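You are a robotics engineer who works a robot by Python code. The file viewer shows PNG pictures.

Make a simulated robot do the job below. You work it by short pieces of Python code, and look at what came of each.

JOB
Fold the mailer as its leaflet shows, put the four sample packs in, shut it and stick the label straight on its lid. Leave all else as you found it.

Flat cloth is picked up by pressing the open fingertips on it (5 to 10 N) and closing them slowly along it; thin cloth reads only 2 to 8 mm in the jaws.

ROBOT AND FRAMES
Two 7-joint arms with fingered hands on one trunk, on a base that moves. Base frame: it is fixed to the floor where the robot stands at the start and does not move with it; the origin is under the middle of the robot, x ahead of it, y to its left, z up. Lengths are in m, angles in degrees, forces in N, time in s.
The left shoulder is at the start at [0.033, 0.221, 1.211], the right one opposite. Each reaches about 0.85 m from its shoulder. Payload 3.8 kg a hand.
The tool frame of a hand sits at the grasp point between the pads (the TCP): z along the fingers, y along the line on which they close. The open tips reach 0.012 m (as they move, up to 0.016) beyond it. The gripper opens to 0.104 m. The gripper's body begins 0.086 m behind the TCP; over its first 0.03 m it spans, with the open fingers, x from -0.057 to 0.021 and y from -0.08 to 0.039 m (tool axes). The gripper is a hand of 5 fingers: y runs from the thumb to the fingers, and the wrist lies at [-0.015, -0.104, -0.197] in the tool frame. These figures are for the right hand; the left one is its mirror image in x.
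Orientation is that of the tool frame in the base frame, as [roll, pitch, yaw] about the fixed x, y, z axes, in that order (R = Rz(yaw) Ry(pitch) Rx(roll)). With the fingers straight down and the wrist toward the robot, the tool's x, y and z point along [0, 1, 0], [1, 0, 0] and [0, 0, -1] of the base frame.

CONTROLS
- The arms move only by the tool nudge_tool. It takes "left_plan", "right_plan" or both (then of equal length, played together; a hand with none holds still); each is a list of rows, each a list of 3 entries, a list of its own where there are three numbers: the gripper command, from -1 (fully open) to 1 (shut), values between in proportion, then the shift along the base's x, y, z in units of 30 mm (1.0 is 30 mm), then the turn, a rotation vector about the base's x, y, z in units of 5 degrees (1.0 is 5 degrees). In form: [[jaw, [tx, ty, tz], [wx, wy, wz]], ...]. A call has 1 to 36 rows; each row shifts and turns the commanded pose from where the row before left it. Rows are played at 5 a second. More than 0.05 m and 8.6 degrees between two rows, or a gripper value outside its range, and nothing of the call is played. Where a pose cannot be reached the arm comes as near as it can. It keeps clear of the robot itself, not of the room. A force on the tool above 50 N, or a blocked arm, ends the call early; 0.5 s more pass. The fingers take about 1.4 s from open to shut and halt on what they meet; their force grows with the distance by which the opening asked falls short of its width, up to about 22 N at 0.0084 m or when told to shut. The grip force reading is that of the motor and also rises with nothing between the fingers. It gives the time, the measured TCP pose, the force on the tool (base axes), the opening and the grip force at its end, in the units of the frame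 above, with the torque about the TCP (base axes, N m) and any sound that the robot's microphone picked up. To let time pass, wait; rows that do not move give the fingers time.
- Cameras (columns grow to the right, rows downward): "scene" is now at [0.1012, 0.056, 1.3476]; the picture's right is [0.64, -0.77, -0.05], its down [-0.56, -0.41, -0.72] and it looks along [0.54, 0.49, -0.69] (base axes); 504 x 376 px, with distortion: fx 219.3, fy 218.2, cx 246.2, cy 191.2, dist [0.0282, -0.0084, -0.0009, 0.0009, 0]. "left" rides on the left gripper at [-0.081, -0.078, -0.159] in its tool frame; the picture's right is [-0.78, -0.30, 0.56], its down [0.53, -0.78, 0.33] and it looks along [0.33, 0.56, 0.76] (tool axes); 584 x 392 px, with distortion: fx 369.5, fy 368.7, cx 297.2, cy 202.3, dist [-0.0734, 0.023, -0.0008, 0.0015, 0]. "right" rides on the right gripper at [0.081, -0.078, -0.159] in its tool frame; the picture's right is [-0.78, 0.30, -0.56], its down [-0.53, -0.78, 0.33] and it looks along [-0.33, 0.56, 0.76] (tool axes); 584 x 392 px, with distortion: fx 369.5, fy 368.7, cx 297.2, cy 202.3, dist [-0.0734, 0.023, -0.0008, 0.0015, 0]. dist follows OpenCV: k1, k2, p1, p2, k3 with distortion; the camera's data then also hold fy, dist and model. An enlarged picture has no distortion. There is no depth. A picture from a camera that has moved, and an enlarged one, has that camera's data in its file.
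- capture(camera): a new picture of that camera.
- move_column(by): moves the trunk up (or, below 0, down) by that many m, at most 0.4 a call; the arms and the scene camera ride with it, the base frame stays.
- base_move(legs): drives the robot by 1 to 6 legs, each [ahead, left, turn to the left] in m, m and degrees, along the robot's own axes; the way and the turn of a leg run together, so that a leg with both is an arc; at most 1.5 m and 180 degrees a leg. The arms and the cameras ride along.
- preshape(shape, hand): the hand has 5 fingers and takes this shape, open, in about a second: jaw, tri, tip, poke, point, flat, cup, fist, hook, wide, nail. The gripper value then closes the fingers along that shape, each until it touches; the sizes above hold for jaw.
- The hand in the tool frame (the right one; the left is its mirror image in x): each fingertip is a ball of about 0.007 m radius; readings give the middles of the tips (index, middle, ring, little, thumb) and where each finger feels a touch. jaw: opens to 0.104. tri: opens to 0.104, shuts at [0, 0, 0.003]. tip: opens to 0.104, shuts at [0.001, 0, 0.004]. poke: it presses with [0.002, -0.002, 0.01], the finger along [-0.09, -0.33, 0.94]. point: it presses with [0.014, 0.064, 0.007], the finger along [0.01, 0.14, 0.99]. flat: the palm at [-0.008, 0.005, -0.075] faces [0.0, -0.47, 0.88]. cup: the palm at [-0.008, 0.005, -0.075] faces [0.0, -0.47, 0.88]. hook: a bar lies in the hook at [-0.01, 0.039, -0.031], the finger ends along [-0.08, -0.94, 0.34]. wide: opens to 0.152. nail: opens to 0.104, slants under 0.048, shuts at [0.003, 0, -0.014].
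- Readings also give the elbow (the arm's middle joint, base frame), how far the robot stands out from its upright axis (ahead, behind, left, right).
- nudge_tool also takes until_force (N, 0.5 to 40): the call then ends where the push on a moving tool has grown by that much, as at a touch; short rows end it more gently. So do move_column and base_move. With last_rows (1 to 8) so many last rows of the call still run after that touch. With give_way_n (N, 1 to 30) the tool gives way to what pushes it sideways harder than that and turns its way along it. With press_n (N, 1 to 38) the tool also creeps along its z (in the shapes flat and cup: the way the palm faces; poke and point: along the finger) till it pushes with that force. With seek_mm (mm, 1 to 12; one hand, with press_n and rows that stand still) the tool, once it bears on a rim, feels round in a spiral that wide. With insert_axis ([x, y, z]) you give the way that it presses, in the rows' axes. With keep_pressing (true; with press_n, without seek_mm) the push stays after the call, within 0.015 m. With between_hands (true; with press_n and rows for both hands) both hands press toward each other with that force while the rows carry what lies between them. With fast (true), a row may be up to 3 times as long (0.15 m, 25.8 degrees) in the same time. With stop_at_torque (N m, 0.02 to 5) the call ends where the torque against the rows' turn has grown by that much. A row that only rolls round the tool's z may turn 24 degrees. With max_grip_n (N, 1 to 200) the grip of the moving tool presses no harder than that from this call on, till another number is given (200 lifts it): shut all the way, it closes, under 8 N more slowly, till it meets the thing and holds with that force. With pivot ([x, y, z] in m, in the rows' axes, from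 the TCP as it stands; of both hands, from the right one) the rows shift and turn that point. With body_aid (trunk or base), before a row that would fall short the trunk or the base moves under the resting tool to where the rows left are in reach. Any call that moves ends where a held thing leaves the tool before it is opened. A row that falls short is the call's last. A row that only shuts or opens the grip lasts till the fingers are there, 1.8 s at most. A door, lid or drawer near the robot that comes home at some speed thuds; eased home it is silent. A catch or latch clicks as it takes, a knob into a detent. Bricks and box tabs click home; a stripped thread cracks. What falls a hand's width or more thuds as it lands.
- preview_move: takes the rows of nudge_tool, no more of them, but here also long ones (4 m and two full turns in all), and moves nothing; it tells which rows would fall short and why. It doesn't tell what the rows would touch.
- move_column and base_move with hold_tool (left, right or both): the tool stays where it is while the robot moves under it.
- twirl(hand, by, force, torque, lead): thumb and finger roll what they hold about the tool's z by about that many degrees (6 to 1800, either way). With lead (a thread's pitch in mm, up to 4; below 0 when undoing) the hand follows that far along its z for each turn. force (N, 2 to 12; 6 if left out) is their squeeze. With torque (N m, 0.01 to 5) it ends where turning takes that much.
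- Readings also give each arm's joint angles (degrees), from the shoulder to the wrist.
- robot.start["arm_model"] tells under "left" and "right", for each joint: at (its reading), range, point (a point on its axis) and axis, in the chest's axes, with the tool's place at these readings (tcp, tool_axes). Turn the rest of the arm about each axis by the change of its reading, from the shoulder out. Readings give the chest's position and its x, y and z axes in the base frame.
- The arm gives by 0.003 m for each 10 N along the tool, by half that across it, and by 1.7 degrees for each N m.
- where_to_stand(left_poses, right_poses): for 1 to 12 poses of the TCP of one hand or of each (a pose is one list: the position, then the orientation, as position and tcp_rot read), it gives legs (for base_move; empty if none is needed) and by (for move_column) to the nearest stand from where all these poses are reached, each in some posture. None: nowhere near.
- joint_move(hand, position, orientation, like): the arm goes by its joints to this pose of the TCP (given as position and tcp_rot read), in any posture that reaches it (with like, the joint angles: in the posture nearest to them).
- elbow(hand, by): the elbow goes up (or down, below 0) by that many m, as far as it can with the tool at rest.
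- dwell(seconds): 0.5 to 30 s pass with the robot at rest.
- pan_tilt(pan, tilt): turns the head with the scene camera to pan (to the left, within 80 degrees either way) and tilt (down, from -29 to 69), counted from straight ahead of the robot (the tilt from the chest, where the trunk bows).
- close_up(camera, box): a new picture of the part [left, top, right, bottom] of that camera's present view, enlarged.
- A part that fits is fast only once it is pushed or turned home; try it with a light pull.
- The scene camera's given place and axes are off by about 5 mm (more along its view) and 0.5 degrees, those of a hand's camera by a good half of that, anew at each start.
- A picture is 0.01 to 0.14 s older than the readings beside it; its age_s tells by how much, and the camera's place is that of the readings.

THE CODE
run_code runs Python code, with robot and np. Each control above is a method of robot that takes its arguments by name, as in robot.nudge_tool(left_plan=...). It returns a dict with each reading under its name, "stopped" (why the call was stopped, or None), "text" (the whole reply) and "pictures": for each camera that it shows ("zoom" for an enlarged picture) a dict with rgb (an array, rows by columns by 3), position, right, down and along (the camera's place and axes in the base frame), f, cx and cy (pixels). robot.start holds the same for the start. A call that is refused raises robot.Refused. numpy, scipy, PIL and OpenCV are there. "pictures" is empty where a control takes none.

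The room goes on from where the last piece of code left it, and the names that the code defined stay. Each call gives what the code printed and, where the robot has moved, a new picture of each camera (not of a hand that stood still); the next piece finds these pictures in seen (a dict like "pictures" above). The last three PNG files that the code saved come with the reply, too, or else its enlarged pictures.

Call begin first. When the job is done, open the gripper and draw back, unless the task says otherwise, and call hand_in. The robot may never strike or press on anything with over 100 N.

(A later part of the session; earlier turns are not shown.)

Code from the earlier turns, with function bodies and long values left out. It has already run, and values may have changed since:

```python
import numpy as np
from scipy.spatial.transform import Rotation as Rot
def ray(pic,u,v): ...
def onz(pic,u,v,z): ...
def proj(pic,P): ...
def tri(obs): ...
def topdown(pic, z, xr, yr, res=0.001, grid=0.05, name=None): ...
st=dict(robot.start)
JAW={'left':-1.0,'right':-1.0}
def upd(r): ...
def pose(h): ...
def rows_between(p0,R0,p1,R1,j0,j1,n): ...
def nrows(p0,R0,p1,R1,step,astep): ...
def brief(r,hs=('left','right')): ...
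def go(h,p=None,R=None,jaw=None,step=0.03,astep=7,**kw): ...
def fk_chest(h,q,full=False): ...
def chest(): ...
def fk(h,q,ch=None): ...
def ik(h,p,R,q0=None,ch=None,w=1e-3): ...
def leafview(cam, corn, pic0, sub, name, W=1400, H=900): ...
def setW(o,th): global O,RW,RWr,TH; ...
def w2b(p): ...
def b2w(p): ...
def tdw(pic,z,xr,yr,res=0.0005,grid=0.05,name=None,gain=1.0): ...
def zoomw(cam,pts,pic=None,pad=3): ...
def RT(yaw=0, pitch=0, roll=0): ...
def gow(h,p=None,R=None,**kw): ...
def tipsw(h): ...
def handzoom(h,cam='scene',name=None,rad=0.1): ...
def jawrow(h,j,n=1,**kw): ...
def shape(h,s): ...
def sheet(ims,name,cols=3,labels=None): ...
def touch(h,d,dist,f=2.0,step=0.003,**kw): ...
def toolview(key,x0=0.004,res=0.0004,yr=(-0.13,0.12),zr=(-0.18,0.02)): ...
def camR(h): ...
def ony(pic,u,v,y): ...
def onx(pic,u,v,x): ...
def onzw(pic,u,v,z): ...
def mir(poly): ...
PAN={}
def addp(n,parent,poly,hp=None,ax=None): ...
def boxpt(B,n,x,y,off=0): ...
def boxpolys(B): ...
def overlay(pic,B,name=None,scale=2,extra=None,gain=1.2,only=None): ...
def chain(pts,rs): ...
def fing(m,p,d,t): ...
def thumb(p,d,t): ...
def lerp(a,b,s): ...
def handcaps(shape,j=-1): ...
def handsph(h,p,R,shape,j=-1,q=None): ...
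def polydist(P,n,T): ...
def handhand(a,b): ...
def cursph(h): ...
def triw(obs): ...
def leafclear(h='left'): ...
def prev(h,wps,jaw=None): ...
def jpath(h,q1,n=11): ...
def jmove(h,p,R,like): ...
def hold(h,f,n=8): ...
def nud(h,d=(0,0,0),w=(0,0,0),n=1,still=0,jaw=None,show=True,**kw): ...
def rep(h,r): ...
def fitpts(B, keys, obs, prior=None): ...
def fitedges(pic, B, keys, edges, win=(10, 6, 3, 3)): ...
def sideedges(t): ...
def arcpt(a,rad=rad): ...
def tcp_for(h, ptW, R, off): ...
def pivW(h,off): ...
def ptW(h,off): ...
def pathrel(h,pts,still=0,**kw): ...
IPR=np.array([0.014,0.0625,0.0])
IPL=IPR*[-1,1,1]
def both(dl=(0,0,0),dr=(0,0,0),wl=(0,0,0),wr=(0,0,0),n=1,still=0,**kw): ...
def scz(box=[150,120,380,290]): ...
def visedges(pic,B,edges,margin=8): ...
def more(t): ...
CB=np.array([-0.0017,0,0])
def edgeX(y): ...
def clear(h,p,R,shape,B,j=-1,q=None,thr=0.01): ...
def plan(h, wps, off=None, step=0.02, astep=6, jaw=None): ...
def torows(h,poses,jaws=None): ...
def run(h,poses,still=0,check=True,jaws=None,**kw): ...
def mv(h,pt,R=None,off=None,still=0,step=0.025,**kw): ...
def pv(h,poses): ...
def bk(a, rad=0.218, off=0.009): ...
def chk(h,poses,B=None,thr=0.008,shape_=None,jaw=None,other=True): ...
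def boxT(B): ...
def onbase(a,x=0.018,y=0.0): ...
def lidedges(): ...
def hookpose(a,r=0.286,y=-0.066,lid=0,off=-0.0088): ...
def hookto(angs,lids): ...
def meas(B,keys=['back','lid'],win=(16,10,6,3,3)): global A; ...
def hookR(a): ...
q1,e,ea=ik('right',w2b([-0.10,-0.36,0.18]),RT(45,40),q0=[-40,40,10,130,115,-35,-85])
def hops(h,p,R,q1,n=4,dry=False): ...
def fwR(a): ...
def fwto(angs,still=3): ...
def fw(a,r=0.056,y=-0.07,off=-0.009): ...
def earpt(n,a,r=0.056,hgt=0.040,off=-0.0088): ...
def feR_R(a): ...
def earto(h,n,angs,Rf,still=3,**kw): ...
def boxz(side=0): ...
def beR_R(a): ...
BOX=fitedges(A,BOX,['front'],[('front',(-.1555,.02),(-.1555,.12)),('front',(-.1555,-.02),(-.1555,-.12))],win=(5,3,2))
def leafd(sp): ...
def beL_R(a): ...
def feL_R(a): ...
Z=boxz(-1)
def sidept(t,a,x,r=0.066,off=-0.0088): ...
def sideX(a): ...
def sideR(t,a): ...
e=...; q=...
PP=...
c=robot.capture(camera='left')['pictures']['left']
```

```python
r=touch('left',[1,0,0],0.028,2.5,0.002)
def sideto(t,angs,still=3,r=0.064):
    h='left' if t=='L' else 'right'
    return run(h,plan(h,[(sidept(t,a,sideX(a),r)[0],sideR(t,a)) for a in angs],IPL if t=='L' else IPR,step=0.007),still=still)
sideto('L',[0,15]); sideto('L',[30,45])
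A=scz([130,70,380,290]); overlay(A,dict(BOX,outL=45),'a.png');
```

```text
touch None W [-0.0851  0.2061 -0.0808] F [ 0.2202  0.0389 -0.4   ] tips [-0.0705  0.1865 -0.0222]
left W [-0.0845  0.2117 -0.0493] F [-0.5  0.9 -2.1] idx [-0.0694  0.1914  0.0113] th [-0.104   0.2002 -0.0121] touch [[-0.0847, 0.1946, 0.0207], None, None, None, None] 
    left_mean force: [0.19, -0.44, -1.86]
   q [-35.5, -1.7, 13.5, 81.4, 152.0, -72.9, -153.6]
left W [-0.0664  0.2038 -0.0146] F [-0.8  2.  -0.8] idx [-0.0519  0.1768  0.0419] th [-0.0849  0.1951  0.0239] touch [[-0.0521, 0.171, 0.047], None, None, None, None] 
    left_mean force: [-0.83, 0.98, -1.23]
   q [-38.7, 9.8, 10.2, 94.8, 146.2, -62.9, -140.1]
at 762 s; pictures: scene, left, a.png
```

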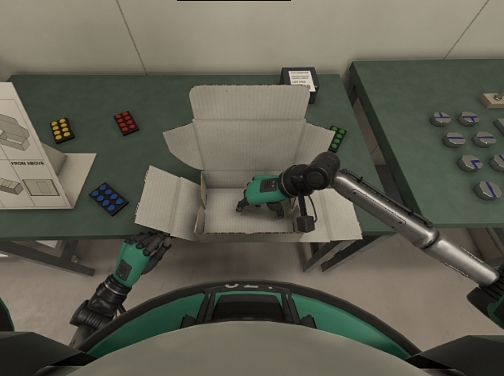

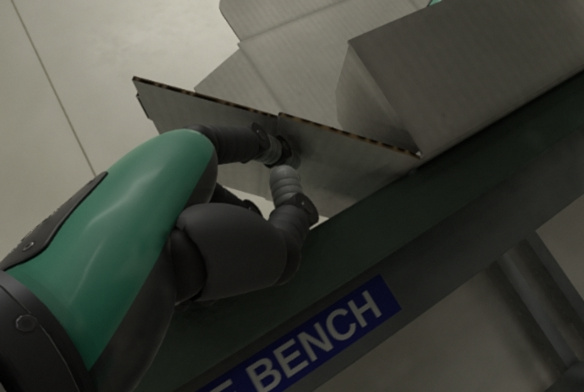

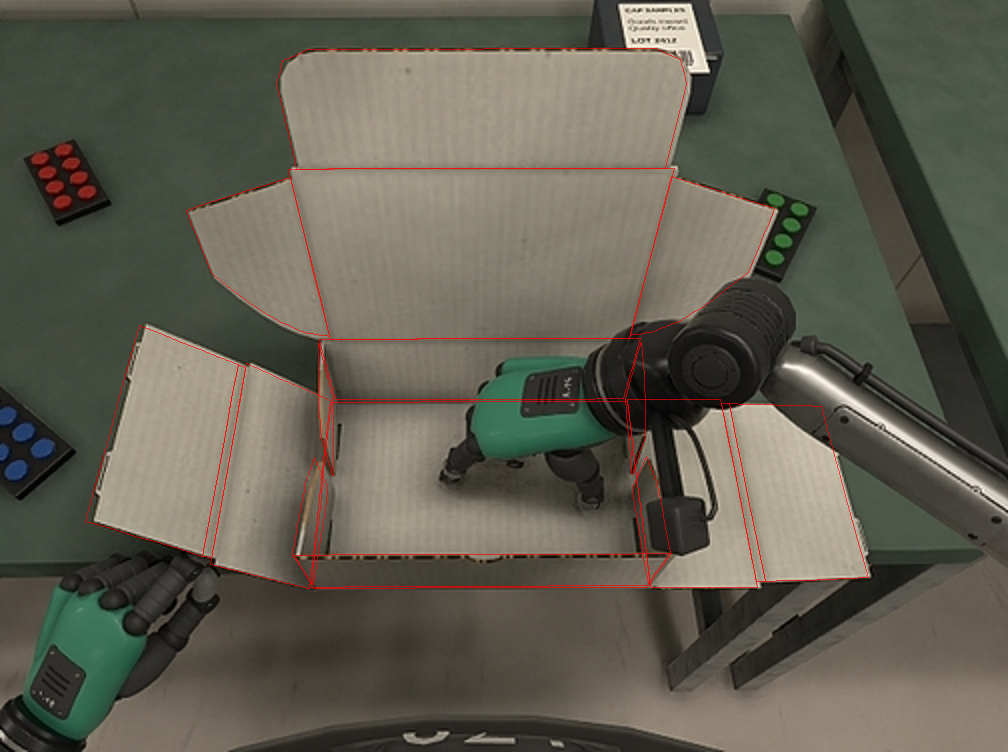

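```python
sideto('L',[60,75,85]); sideto('L',[91],still=12)
Z=zoomw('scene',[[-0.09,0.05,0],[-0.09,0.2,0.16],[0.09,0.2,0.17],[0.09,0.05,0.17]]); overlay(Z,dict(BOX,outL=90),'a.png');
```

```text
left W [-0.0581  0.1808  0.016 ] F [1.1 0.7 1. ] idx [-0.0455  0.1412  0.066 ] th [-0.073   0.1721  0.056 ] touch [[-0.044, 0.1323, 0.068], None, None, None, None] 
    left_mean force: [-0.05, 1.48, -0.67]
   q [-39.1, 26.0, 7.3, 107.8, 133.4, -54.0, -118.8]
left W [-0.0558  0.1746  0.0201] F [ 0.1  1.5 -0.2] idx [-0.0447  0.1345  0.0677] th [-0.0707  0.1656  0.06  ] touch [[-0.0446, 0.125, 0.0696], None, None, None, None] 
    left_mean force: [-0.08, 1.19, -0.3]
   q [-38.4, 28.0, 6.3, 108.9, 131.8, -53.2, -116.8]
at 771 s; pictures: scene, left, a.png
```

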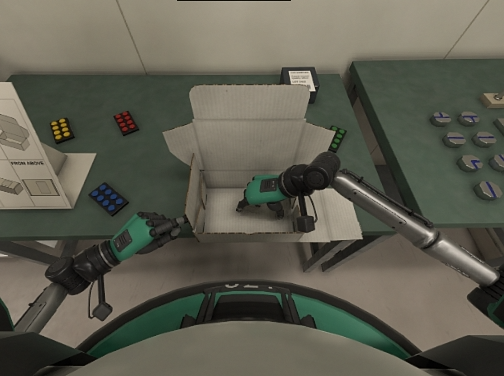

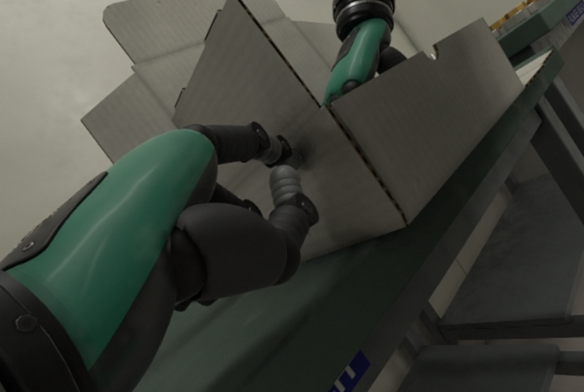

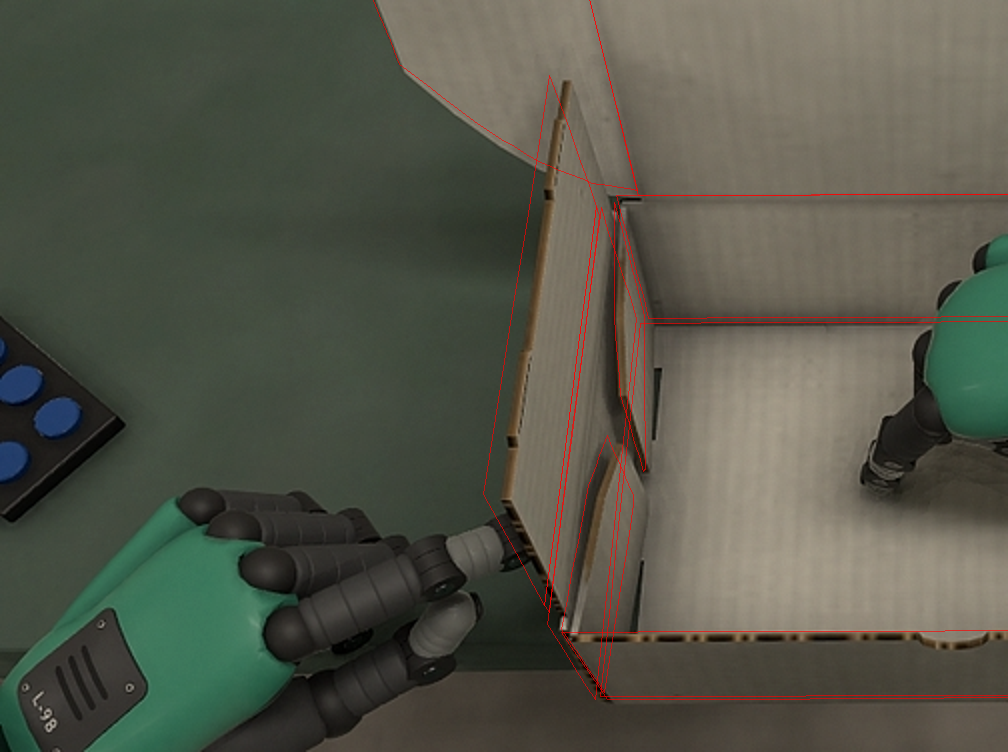

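```python
sideto('L',[75,60,48],still=2)
mv('left',[-0.12,0.20,0.07],RT(-45,50),IPL)
A=scz([130,70,380,290]); BOX['feL']=95
BOX=fitedges(A,dict(BOX,outL=60),['outL'],sideedges('L')[1:],win=(16,10,5,3)); overlay(A,BOX,'a.png')
r=nud('right',[0,0,0.02],n=3)
PP=plan('right',[([-0.005,-0.025,0.11],RT(80,0)),([-0.04,-0.24,0.12],RT(65,20))]); chk('right',PP)
```

```text
left W [-0.0642  0.2027 -0.0113] F [ 0.1 -0.3  0.1] idx [-0.0485  0.1749  0.0444] th [-0.082   0.1943  0.0275] touch [] 
    left_mean force: [0.35, 0.2, -0.12]
   q [-38.5, 9.2, 11.5, 96.1, 142.4, -62.7, -136.0]
left W [-0.1396  0.238   0.0217] F [-0.5  0.3 -0.2] idx [-0.1212  0.1995  0.0696] th [-0.1528  0.2264  0.0615] touch [] 
   q [-55.1, 16.0, 21.6, 111.6, 134.8, -63.2, -123.6]
{'outL': 66.9746} n 29 med 0.5
right W [-0.005  -0.026   0.0271] F [ 0.4 -0.1  0.3] idx [0.0039 0.0284 0.0236] th [-0.0152 -0.0844  0.0249] touch [] 
chk 16 {} other hand (190.6, [6.0, 59.0, 3.0], [-14.0, 62.0, 0.0], 2)
at 779 s; pictures: scene, right, left, a.png
```

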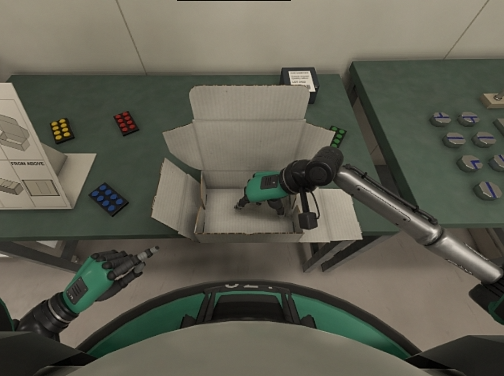

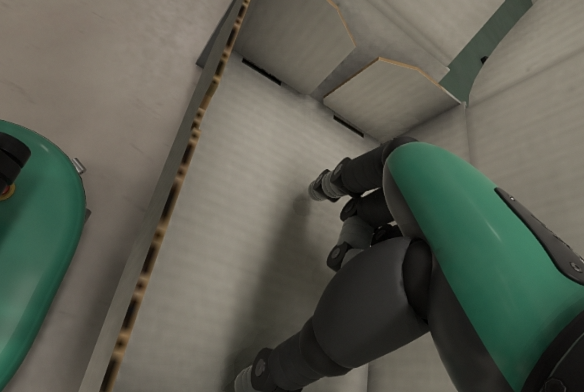

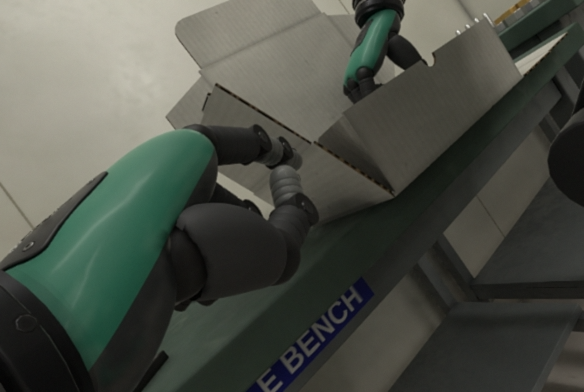

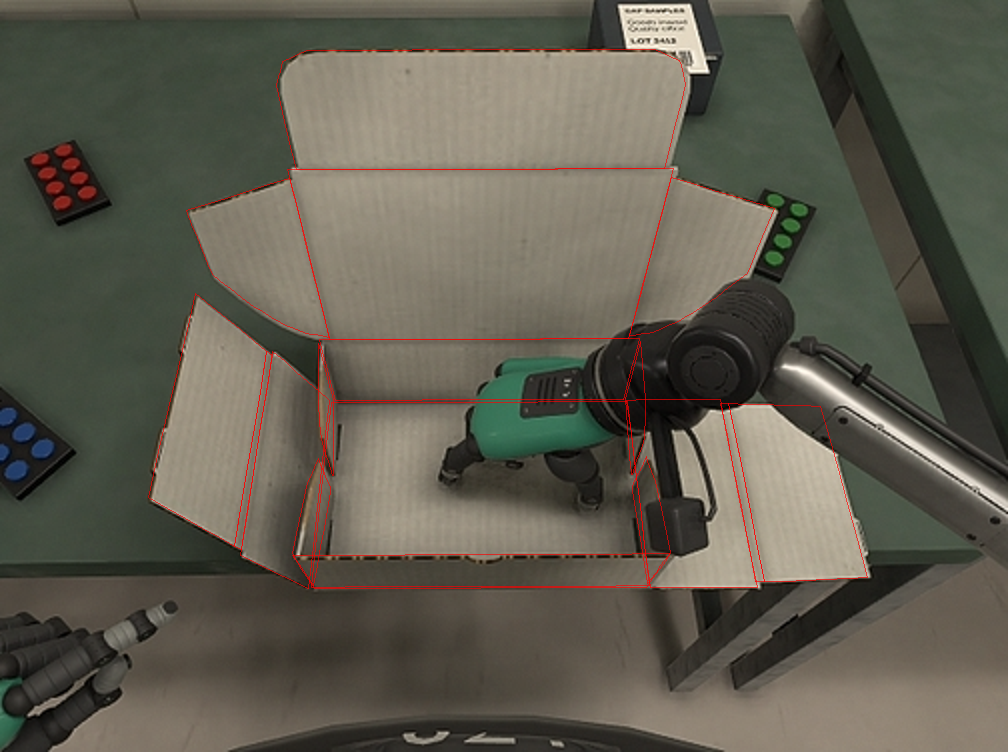

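```python
run('right',PP); shape('right','point')
mv('left',[-0.13,0.17,0.2],RT(-55,25),IPL); shape('left','tip')
PP=plan('left',[([-0.05,0.08,0.16],RT(-65,5)),([-0.003,0.038,0.12],RT(-68,0.3)),([-0.003,0.038,0.02],None)]); chk('left',PP,thr=0.02)
run('left',PP); r=touch('left',[0,0,-1],0.015,2.0,0.0015); r=hold('left',14)
def sideX(a): return np.interp(a,[10,25,50],[-0.066,-0.063,-0.04])
PP=plan('right',[([-0.13,-0.23,0.08],RT(45,45)),([-0.13,-0.20,0.0],RT(25,65)),([-0.10,-0.185,-0.022],RT(18,72))],IPR,step=0.025,astep=7); chk('right',PP); pv('right',PP)
```

```text
right W [-0.042  -0.2396  0.1199] F [-1.   0.3  0.7] idx [-0.0182 -0.1896  0.1376] th [-0.0656 -0.2892  0.0974] touch [] 
   q [-46.0, 54.0, 31.5, 129.4, 108.9, -54.4, -67.6]
NOT RUN: left hand would fall short: row 5, 6 (row 5: joint 1, 4 at its end (1 is at the shoulder); short by 0.017 m and 3.0 degrees; the last pose is in reach with the trunk moved by 0.1 m; with body_aid the robot looks for a place from which the rows are in reach)
Traceback (most recent call last):
  File "code108", line 3, in <module>
    mv('left',[-0.13,0.17,0.2],RT(-55,25),IPL); shape('left','tip')
    ~~^^^^^^^^^^^^^^^^^^^^^^^^^^^^^^^^^^^^^^^^
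  File "code60", line 42, in mv
    def mv(h,pt,R=None,off=None,still=0,step=0.025,**kw): return run(h,plan(h,[(pt,R)],off,step=step,astep=7),still=still,**kw)
                                                                 ~~~^^^^^^^^^^^^^^^^^^^^^^^^^^^^^^^^^^^^^^^^^^^^^^^^^^^^^^^^^^^
  File "code60", line 38, in run
    if not t.startswith('every row'): print('NOT RUN:',t); raise RuntimeError(t)
                                                           ^^^^^^^^^^^^^^^^^^^^^
RuntimeError: left hand would fall short: row 5, 6 (row 5: joint 1, 4 at its end (1 is at the shoulder); short by 0.017 m and 3.0 degrees; the last pose is in reach with the trunk moved by 0.1 m; with body_aid the robot looks for a place from which the rows are in reach)
at 784 s; pictures: scene, right
```

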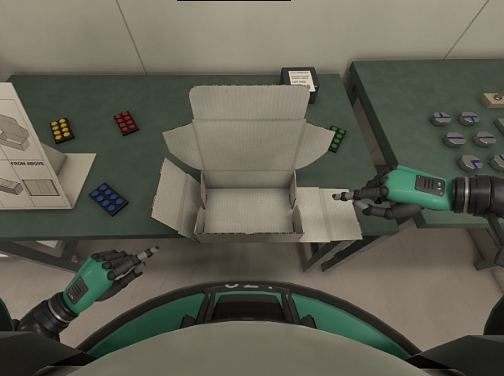

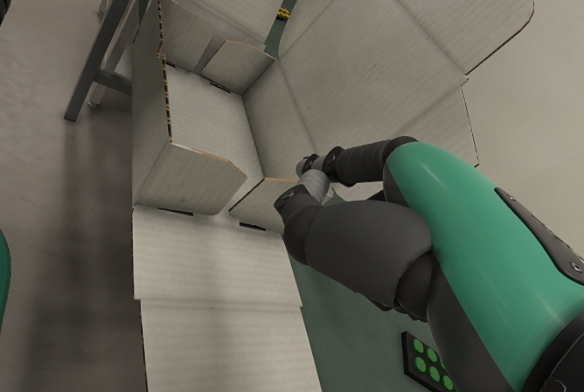

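```python
PP=plan('left',[([-0.115,0.20,0.12],RT(-75,35)),([-0.08,0.18,0.21],RT(-80,25)),([-0.01,0.04,0.20],RT(-75,8))],IPL); chk('left',PP,thr=0.02); pv('left',PP)
run('left',PP); print(leafclear()); shape('left','tip')
PP=plan('left',[([-0.003,0.038,0.12],RT(-68,0.3)),([-0.003,0.038,0.02],None)]); chk('left',PP,thr=0.02); pv('left',PP)
```

```text
chk 19 {} other hand (214.2, [-14.0, 62.0, 0.0], [14.0, 62.0, 0.0], 18)
19 every row is in reach
left W [-0.0119  0.1038  0.1921] F [-0.3  0.3  0.2] idx [-0.0087  0.0402  0.2007] th [-0.0216  0.0741  0.2224] touch [] 
   q [-38.3, 116.2, 29.0, 136.3, 117.1, -23.0, -32.5]
0.281
chk 10 {'feL': (14.8, (0, -60, 2), 7), 'base': (6.7, (0, -60, 2), 9), 'table': (9.7, (0, -60, 2), 9)} other hand (152.9, [-6.0, 59.0, 3.0], [14.0, 62.0, 0.0], 4)
10 left hand would fall short: row 9, 10 (row 9: joint 1, 2 at its end (1 is at the shoulder); short by 0.018 m and 0.0 degrees; another posture of the arm reaches the last pose; with body_aid the robot looks for a place from which the rows are in reach)
at 791 s; pictures: scene, left
```

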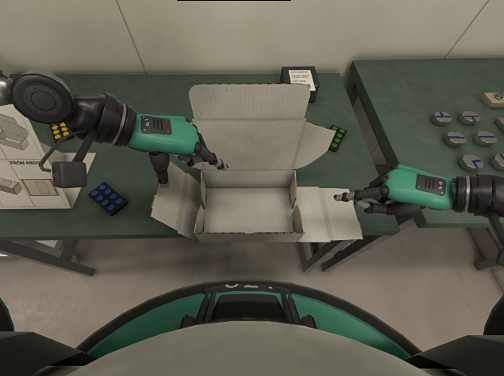

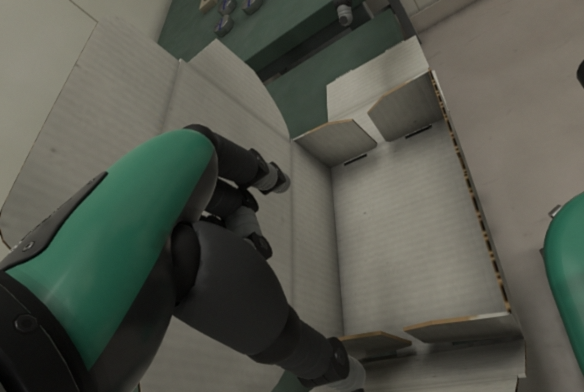

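```python
def jpath(h,q1,n=11,show=True):
    q0=np.array(st[h+'_joint angles']); T=boxT(BOX); o=cursph('right' if h=='left' else 'left'); out=[]
    for s in np.linspace(0,1,n):
        q=q0+(np.array(q1)-q0)*s; P,Rt,pts,_=fk(h,q)
        sp=handsph(h,b2w(P),Rot.from_matrix(Rt),st[h+'_shape'],JAW[h],q)
        bc=min((polydist(sp[0],k,T)-sp[1]).min() for k in PAN)
        out.append((leafd(sp),bc,(sp[0][:,2]-sp[1]).min(),handhand(sp,o)[0]/1000))
        if show: print(round(s,1),b2w(P),'leaf %.3f box %.3f minz %.3f other %.3f'%out[-1])
    m=np.min(out,0); print('min leaf/box/z/other',m.round(3)); return m
mv('left',[-0.05,0.12,0.24],RT(-70,5))
q1,e,ea=ik('left',w2b([-0.05,0.12,0.24]),RT(-70,5),q0=[50,55,-50,130,80,-70,-10]); print(q1,e); m=jpath('left',q1,6)
```

```text
NOT RUN: left hand would fall short: row 3 (row 3: joint 4 at its end (1 is at the shoulder); short by 0.017 m and 1.0 degrees; the last pose is in reach with the trunk moved by 0.05 m; with body_aid the robot looks for a place from which the rows are in reach)
Traceback (most recent call last):
  File "code110", line 11, in <module>
    mv('left',[-0.05,0.12,0.24],RT(-70,5))
    ~~^^^^^^^^^^^^^^^^^^^^^^^^^^^^^^^^^^^^
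  File "code60", line 42, in mv
    def mv(h,pt,R=None,off=None,still=0,step=0.025,**kw): return run(h,plan(h,[(pt,R)],off,step=step,astep=7),still=still,**kw)
                                                                 ~~~^^^^^^^^^^^^^^^^^^^^^^^^^^^^^^^^^^^^^^^^^^^^^^^^^^^^^^^^^^^
  File "code60", line 38, in run
    if not t.startswith('every row'): print('NOT RUN:',t); raise RuntimeError(t)
                                                           ^^^^^^^^^^^^^^^^^^^^^
RuntimeError: left hand would fall short: row 3 (row 3: joint 4 at its end (1 is at the shoulder); short by 0.017 m and 1.0 degrees; the last pose is in reach with the trunk moved by 0.05 m; with body_aid the robot looks for a place from which the rows are in reach)
at 793 s; pictures: scene
```

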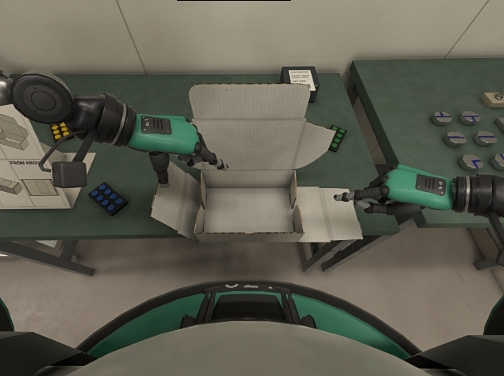

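```python
r=upd(robot.move_column(by=0.05)); print(b2w(st['chest position']),b2w(st['left_position']),st['left_joint angles'])
p,R=pose('left'); p=b2w(p)+[-0.015,0,0]
for seed in ([50,55,-50,130,80,-70,-10],[20,75,-20,135,95,-50,-20]):
    q1,e,ea=ik('left',w2b(p),R,q0=seed); print(q1,e); m=jpath('left',q1,6)
```

```text
[-0.3627  0.0054  0.4772] [-0.0104  0.1038  0.2415] [-48.1, 114.5, 36.2, 134.1, 113.1, -25.3, -30.7]
[ 39.7494  72.5774 -47.1673 137.4927  88.9501 -51.908  -20.3107] 0.001396180436377121
0.0 [-0.0099  0.1036  0.2401] leaf 0.300 box 0.059 minz 0.222 other 0.219
0.2 [0.0016 0.1628 0.2417] leaf 0.271 box 0.071 minz 0.226 other 0.280
0.4 [0.0005 0.1886 0.2412] leaf 0.259 box 0.070 minz 0.226 other 0.307
0.6 [-0.0051  0.1807  0.2389] leaf 0.262 box 0.074 minz 0.222 other 0.299
0.8 [-0.013   0.1476  0.2388] leaf 0.278 box 0.069 minz 0.220 other 0.264
1.0 [-0.0254  0.1038  0.2415] leaf 0.306 box 0.074 minz 0.223 other 0.218
min leaf/box/z/other [0.259 0.059 0.22  0.218]
[ 24.6328  65.92   -30.8075 137.4942  85.091  -59.6325 -20.7989] 0.0009443175969134813
0.0 [-0.0099  0.1036  0.2401] leaf 0.300 box 0.059 minz 0.222 other 0.219
0.2 [-0.0007  0.1609  0.2408] leaf 0.272 box 0.072 minz 0.226 other 0.277
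0.4 [-0.0033  0.1871  0.2387] leaf 0.260 box 0.074 minz 0.224 other 0.304
0.6 [-0.0094  0.1815  0.2351] leaf 0.262 box 0.079 minz 0.219 other 0.298
0.8 [-0.0162  0.1501  0.2351] leaf 0.278 box 0.067 minz 0.217 other 0.265
1.0 [-0.0254  0.1038  0.2415] leaf 0.305 box 0.074 minz 0.223 other 0.218
min leaf/box/z/other [0.26  0.059 0.217 0.218]
at 796 s; pictures: scene, right, left
```

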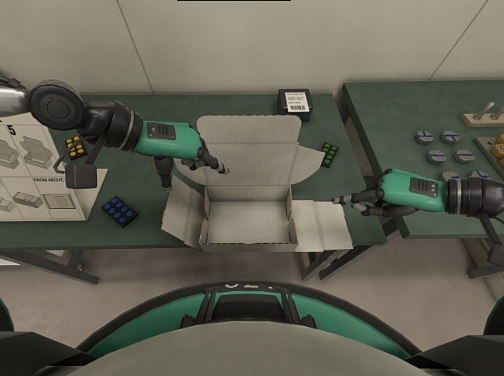

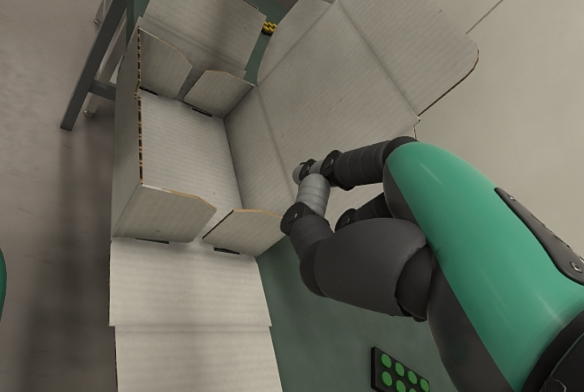

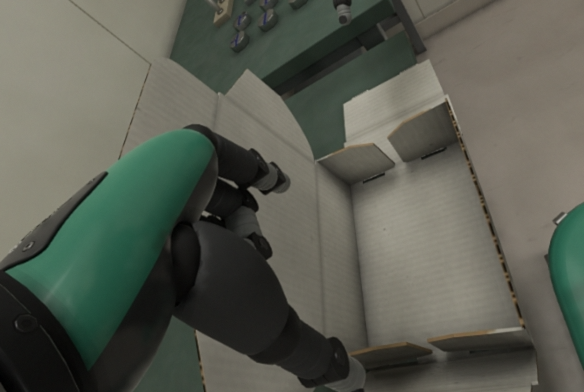

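```python
print(st['right_fingertips'],st.get('right_touch'))
jmove('left',p,R,[45,55,-50,135,80,-65,-15])
PP=plan('left',[([-0.01,0.04,0.19],RT(-68,2)),([-0.003,0.038,0.12],RT(-68,0.3)),([-0.003,0.038,0.02],None)]); chk('left',PP,thr=0.02)
run('left',PP); r=touch('left',[0,0,-1],0.015,2.0,0.0015); r=hold('left',14)
print(st['right_fingertips'])
```

```text
[[0.0133, 0.0592, 0.0033], [-0.0096, -0.0071, -0.0575], [-0.024, -0.0097, -0.0628], [-0.0371, -0.0098, -0.0669], [0.0174, 0.0313, -0.0276]] [[0.0025, 0.056, 0.0104], None, None, None, [0.0027, -0.0621, 0.0077]]
left W [-0.024   0.1029  0.2417] q [30.3, 68.3, -37.2, 137.1, 86.1, -56.7, -20.2] None
chk 14 {'feL': (14.8, (0, -60, 2), 11), 'base': (6.7, (0, -60, 2), 13), 'table': (9.7, (0, -60, 2), 13)} other hand (151.9, [-6.0, 59.0, 3.0], [14.0, 62.0, 0.0], 4)
left W [-0.0049  0.0374  0.0188] F [0.5 0.  0.6] idx [ 0.0155 -0.0155  0.0168] th [-0.0265  0.092   0.016 ] touch [] 
   q [24.5, 42.5, -60.7, 110.5, 48.9, -47.9, -14.4]
touch stopped in row 8 (left hand): the force on the tool changed by as much as was asked; the commanded pose now lies on the row's line, as far along as the tool got W [-0.0032  0.039   0.0113] F [-0.3834  0.1139  0.7   ] tips [ 0.0176 -0.0149  0.0084]
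hold None [-0.0031  0.0367  0.01  ] F [-0.855   0.9843 16.1   ] [[-0.0035, 0.0603, 0.0085], None, None, None, [-0.0029, -0.0657, 0.0072]] [[-0.0013, 0.0573, 0.0036], [0.0094, -0.0035, -0.0466], [0.0244, -0.007, -0.0554], [0.0365, -0.0078, -0.0621], [-0.0015, -0.0604, -0.0002]]
[[0.0133, 0.0592, 0.0033], [-0.0096, -0.0071, -0.0575], [-0.024, -0.0097, -0.0628], [-0.0371, -0.0098, -0.0669], [0.0174, 0.0313, -0.0276]]
at 810 s; pictures: scene, left
```

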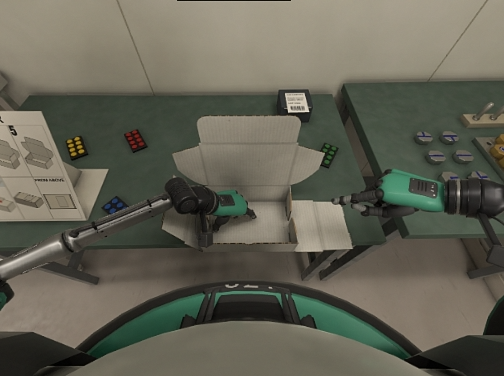

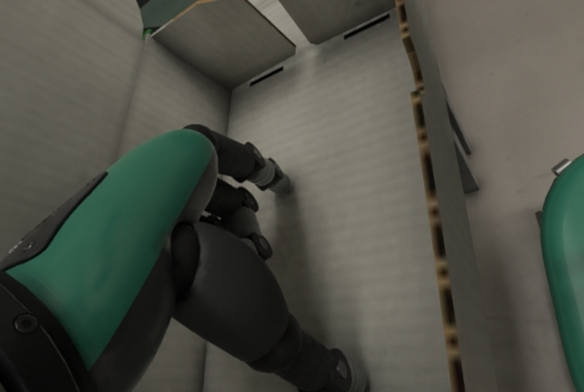

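```python
def sideX(a): return np.interp(a,[10,25,50],[-0.066,-0.063,-0.04])
def sideR(t,a): return RT((-1 if t=='L' else 1)*np.interp(a,[0,20,60,92],[20,22,42,55]),np.interp(a,[0,30,92],[68,66,50]))
PP=plan('right',[([-0.13,-0.23,0.08],RT(45,45)),([-0.13,-0.20,0.0],RT(25,63)),([-0.095,-0.183,-0.023],RT(20,68))],IPR,step=0.025,astep=7); chk('right',PP)
run('right',PP,still=1)
r=touch('right',[1,0,0],0.028,2.5,0.002)
sideto('R',[0,15]); sideto('R',[30,45])
A=scz([130,90,380,290]); overlay(A,dict(BOX,outR=45),'a.png');
```

```text
chk 13 {} other hand (183.1, [14.0, 62.0, 0.0], [-6.0, 59.0, 3.0], 12)
right W [-0.1128 -0.2039 -0.0805] F [ 0.2  0.4 -0.6] idx [-0.0935 -0.1829 -0.0268] th [-0.1317 -0.1925 -0.0411] touch [] 
   q [-22.6, -1.4, 19.9, 50.5, 145.2, -87.2, -158.2]
touch None W [-0.0829 -0.202  -0.0812] F [ 0.3237  0.7384 -0.3   ] tips [-0.0636 -0.181  -0.0275]
right W [-0.0819 -0.2101 -0.0478] F [ 0.5 -1.  -2. ] idx [-0.0675 -0.19    0.0131] th [-0.1005 -0.1986 -0.0082] touch [[-0.0802, -0.1922, 0.028], None, None, None, None] 
    right_mean force: [0.17, -0.11, -1.9]
   q [-27.2, -1.4, 18.6, 65.8, 144.6, -77.9, -151.8]
right W [-0.0613 -0.2016 -0.014 ] F [-0.8 -1.1 -1.7] idx [-0.0452 -0.1746  0.0399] th [-0.0792 -0.1929  0.0266] touch [[-0.047, -0.1694, 0.0487], None, None, None, None] 
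    right_mean force: [0.01, -1.18, -1.91]
   q [-30.3, 5.7, 14.4, 79.5, 137.8, -70.0, -138.3]
at 824 s; pictures: scene, right, a.png
```

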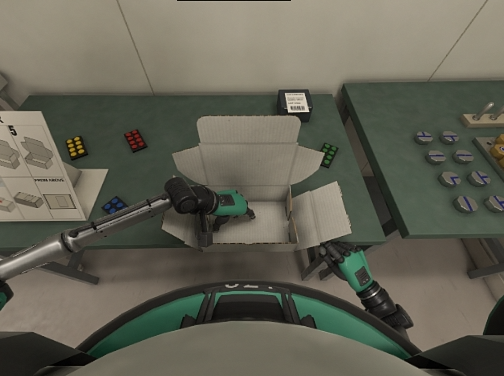

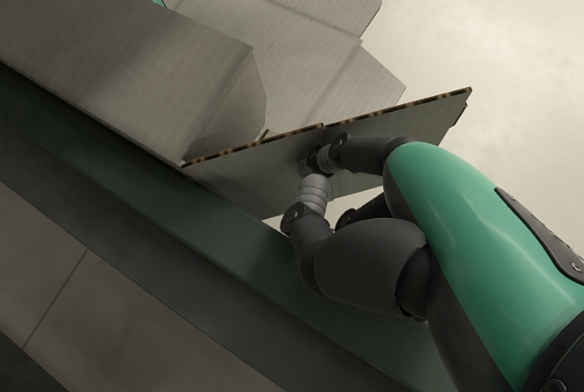

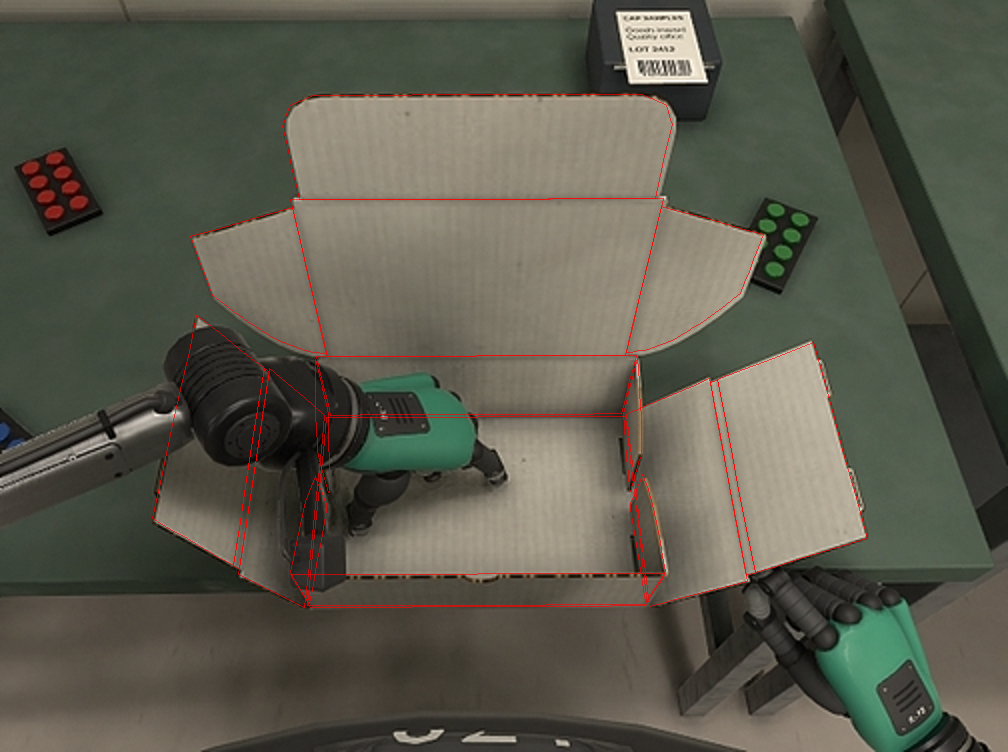

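```python
BOX['y']-=0.0012
def sideX(a): return np.interp(a,[10,25,50,85],[-0.066,-0.063,-0.04,-0.025])
def sideR(t,a): return RT((-1 if t=='L' else 1)*np.interp(a,[0,20,60,92],[20,22,48,70]),np.interp(a,[0,30,92],[68,66,48]))
sideto('R',[60,75,85]); sideto('R',[90],still=5)
def rollpt(t,b,r=0.056,x=-0.02,off=-0.0088,al=90,f1=0.5):
    s=1 if t=='L' else -1; Bq=dict(BOX); Bq['out'+t]=al; Bq['str'+t]=b*f1; Bq['in'+t]=b*(1-f1)
    return boxpt(Bq,'in'+t,x,s*(0.208+r),off)+CB,Bq
def rollR(t,b): return RT((-1 if t=='L' else 1)*78,np.interp(b,[0,45,90,120],[45,32,10,0]))
for b in (0,30,60,90,110,125):
    pt,Bq=rollpt('R',b); R=rollR('R',b); p=tcp_for('right',pt,R,IPR); print(b,pt,clear('right',p,R,'point',Bq),handhand(handsph('right',p,R,'point'),cursph('left'))[0])
pv('right',plan('right',[(rollpt('R',b)[0],rollR('R',b)) for b in (0,30,60,90,120)],IPR))
Z=zoomw('scene',[[-0.09,-0.03,0],[-0.09,-0.2,0.16],[0.09,-0.2,0.17],[0.09,-0.03,0.17]]); overlay(Z,dict(BOX,outR=90),'a.png');
```

```text
right W [-0.0309 -0.1811  0.017 ] F [-0.4 -1.8 -0.3] idx [-0.0252 -0.1385  0.0666] th [-0.0471 -0.1751  0.0588] touch [[-0.0282, -0.1299, 0.0679], None, None, None, None] 
    right_mean force: [-0.12, -1.34, -0.47]
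   q [-19.4, 27.0, 2.0, 84.8, 124.8, -70.8, -115.2]
right W [-0.0253 -0.1766  0.0218] F [ 0.1 -0.9  0.2] idx [-0.0233 -0.1338  0.0691] th [-0.0416 -0.1701  0.0635] touch [[-0.0253, -0.1246, 0.0692], None, None, None, None] 
    right_mean force: [0.53, -1.09, 0.15]
   q [-17.6, 28.6, 0.3, 85.6, 122.8, -70.8, -113.1]
0 [-0.0199 -0.1333  0.1435] {'inR': (-0.0, (14, 62, 0))} 133.7
30 [-0.0201 -0.1022  0.1409] {'inR': (-0.0, (14, 62, 0))} 104.2
60 [-0.0201 -0.0764  0.1235] {'inR': (-0.0, (14, 62, 0))} 74.3
90 [-0.0202 -0.0624  0.0959] {'inR': (0.0, (14, 62, 0))} 55.4
110 [-0.0202 -0.0615  0.0753] {'strR': (4.9, (16, 10, -29)), 'inR': (0.0, (14, 62, 0))} 50.6
125 [-0.0202 -0.0654  0.0603] {'feR': (1.4, (16, 10, -29)), 'outR': (0.7, (16, 10, -29)), 'strR': (-6.7, (16, 10, -29)), 'inR': (-6.9, (16, 10, -29))} 50.5
13 every row is in reach
at 833 s; pictures: scene, right, a.png
```

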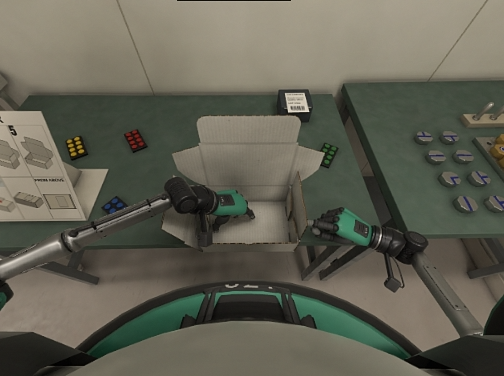

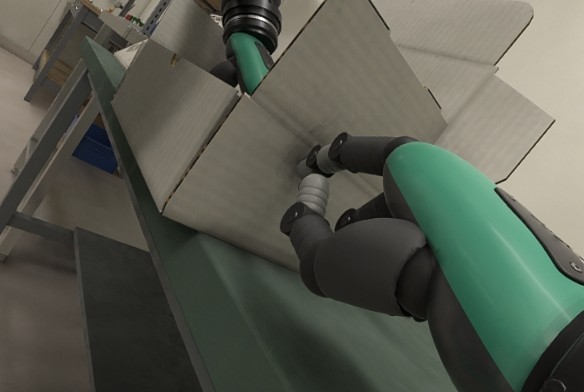

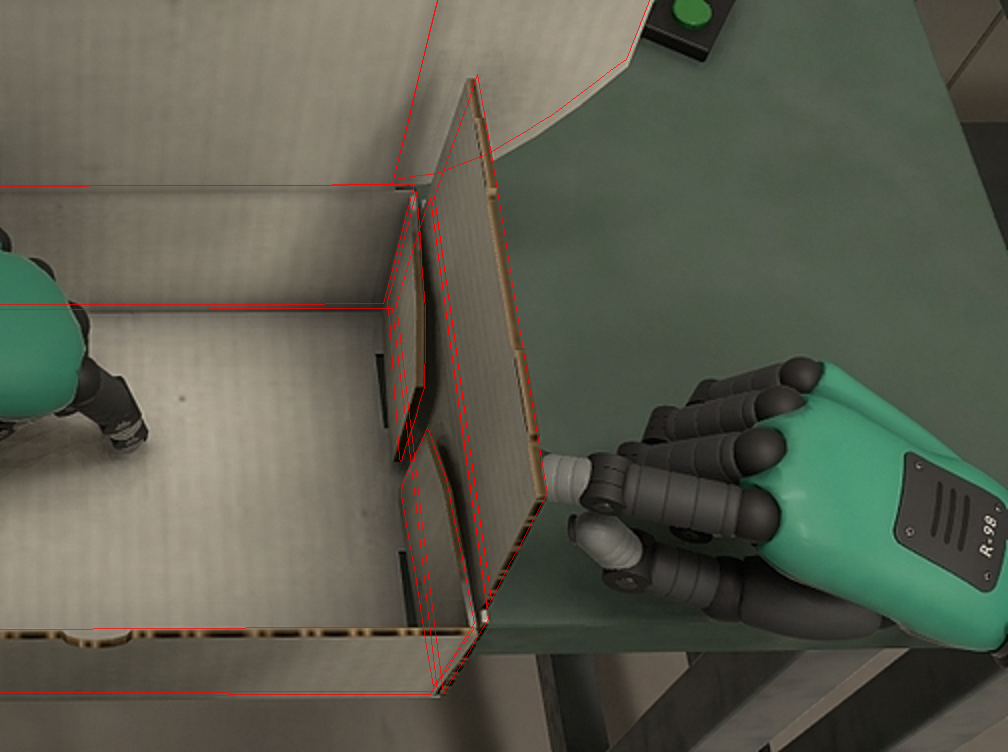

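```python
run('right',plan('right',[([-0.023,-0.139,0.075],RT(72,47)),(rollpt('R',0)[0]+[0,-0.006,0],rollR('R',0))],IPR,step=0.012))
def rollto(t,bs,still=3,**kw):
    h='left' if t=='L' else 'right'
    return run(h,plan(h,[(rollpt(t,b,**kw)[0],rollR(t,b)) for b in bs],IPL if t=='L' else IPR,step=0.007),still=still)
rollto('R',[0,15,30]); rollto('R',[45,60]); rollto('R',[75,90])
def sidez(s): return zoomw('scene',[[-0.09,s*0.01,0],[-0.09,s*0.17,0.1],[0.09,s*0.17,0.12],[0.09,s*0.01,0.12],[-0.09,s*0.15,0]])
Z=sidez(-1); overlay(Z,rollpt('R',90)[1],'a.png')
c=robot.capture(camera='right')['pictures']['right']; overlay(c,None,'b.png');
```

```text
right W [-0.0175 -0.186   0.0989] F [ 0.5 -0.  -0.2] idx [-0.0229 -0.1392  0.1439] th [-0.0343 -0.1799  0.1405] touch [[-0.0267, -0.1319, 0.1424], None, None, None, None] 
   q [-15.2, 38.8, 0.8, 96.6, 122.8, -73.5, -99.7]
right W [-0.0132 -0.1536  0.1023] F [ 0.2 -1.5 -0.4] idx [-0.0156 -0.1023  0.1391] th [-0.0282 -0.1413  0.1432] touch [[-0.0195, -0.0924, 0.1379], None, None, None, None] 
    right_mean force: [0.2, -1.65, 0.3]
   q [-14.7, 42.8, -4.1, 106.1, 114.3, -63.3, -89.3]
right W [-0.0198 -0.1367  0.0979] F [-0.4 -1.   2.2] idx [-0.0215 -0.0773  0.1252] th [-0.0332 -0.1166  0.1361] touch [[-0.0247, -0.07, 0.1225], None, None, None, None] 
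    right_mean force: [0.67, -0.85, 1.81]
   q [-13.1, 48.3, -9.8, 114.7, 100.6, -55.7, -74.7]
right W [-0.0188 -0.1228  0.0868] F [ 0.3 -0.9  0.9] idx [-0.0201 -0.0601  0.0973] th [-0.0304 -0.0935  0.1193] touch [[-0.0195, -0.059, 0.0917], None, None, None, None] 
    right_mean force: [-0.1, -1.16, 0.97]
   q [-2.0, 50.5, -21.7, 119.3, 79.3, -57.9, -53.0]
at 846 s; pictures: scene, right, a.png, b.png
```

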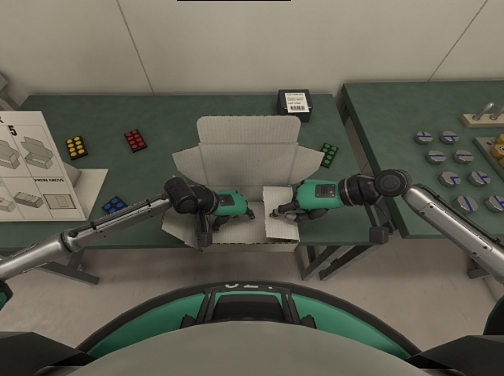

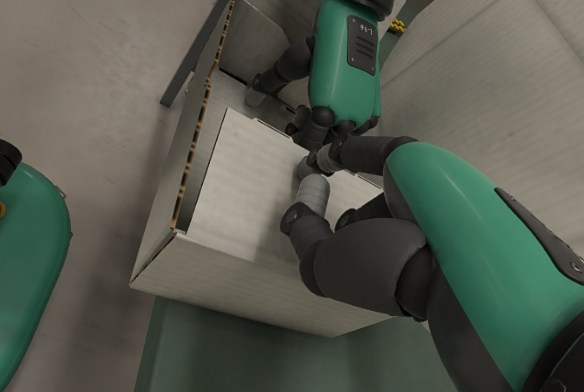

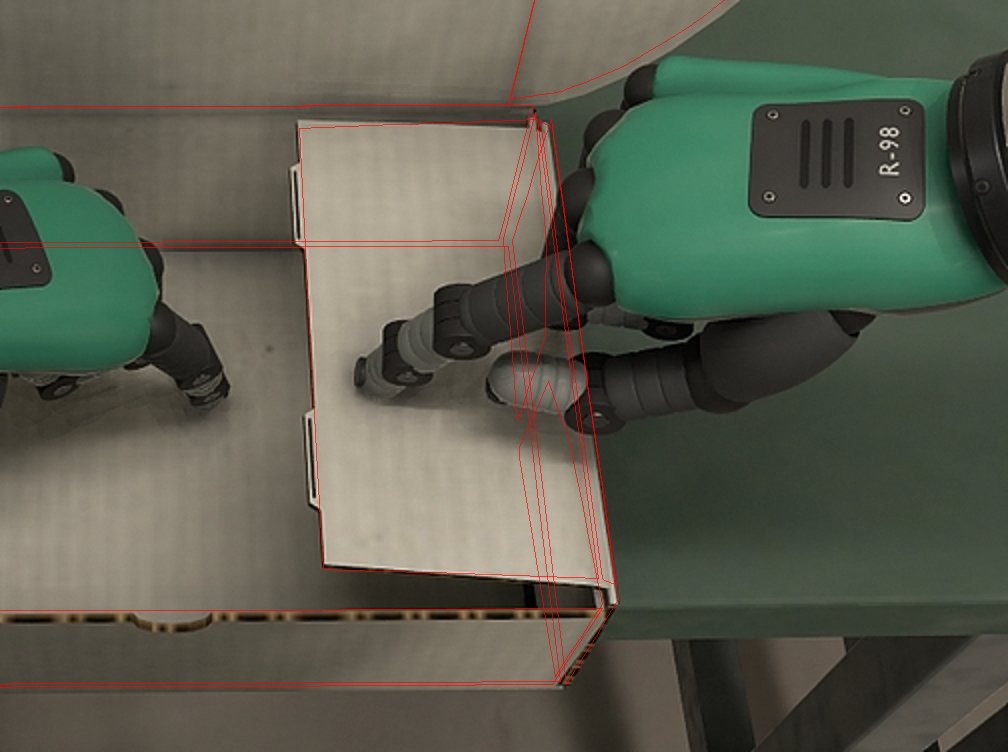

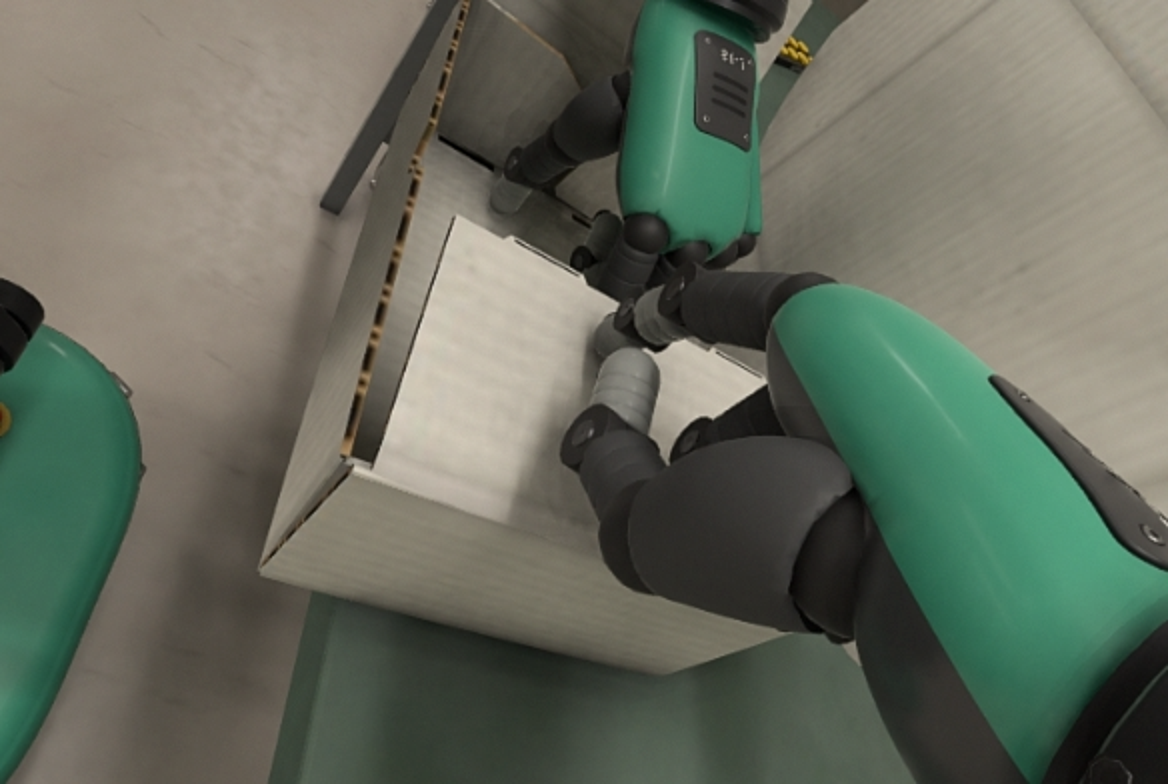

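```python
rollto('R',[100,112],still=10)
rollto('R',[90,60,40],still=0)
mv('right',[-0.02,-0.15,0.19],RT(78,30),IPR)
shape('right','jaw')
Z=sidez(-1); overlay(Z,rollpt('R',65,al=68)[1],'a.png');
```

```text
right W [-0.0185 -0.1266  0.0698] F [-1.1  0.3  1.4] idx [-0.0197 -0.0631  0.073 ] th [-0.0294 -0.0938  0.0989] touch [[-0.0182, -0.0653, 0.0671], None, None, None, None] 
    right_mean force: [0.04, 0.33, 1.6]
   q [2.0, 49.3, -26.5, 118.6, 70.7, -61.4, -46.8]
right W [-0.0182 -0.1458  0.1031] F [-0.1 -0.3  0.7] idx [-0.0215 -0.0923  0.1372] th [-0.0331 -0.1314  0.1433] touch [] 
   q [-15.4, 46.0, -6.1, 109.5, 112.4, -59.1, -86.6]
right W [-0.0174 -0.207   0.1575] F [ 0.2  0.2 -0.7] idx [-0.0201 -0.1515  0.1883] th [-0.0315 -0.1902  0.197 ] touch [] 
   q [-21.8, 54.9, 7.6, 114.1, 118.4, -63.6, -81.6]
at 858 s; pictures: scene, right, a.png
```

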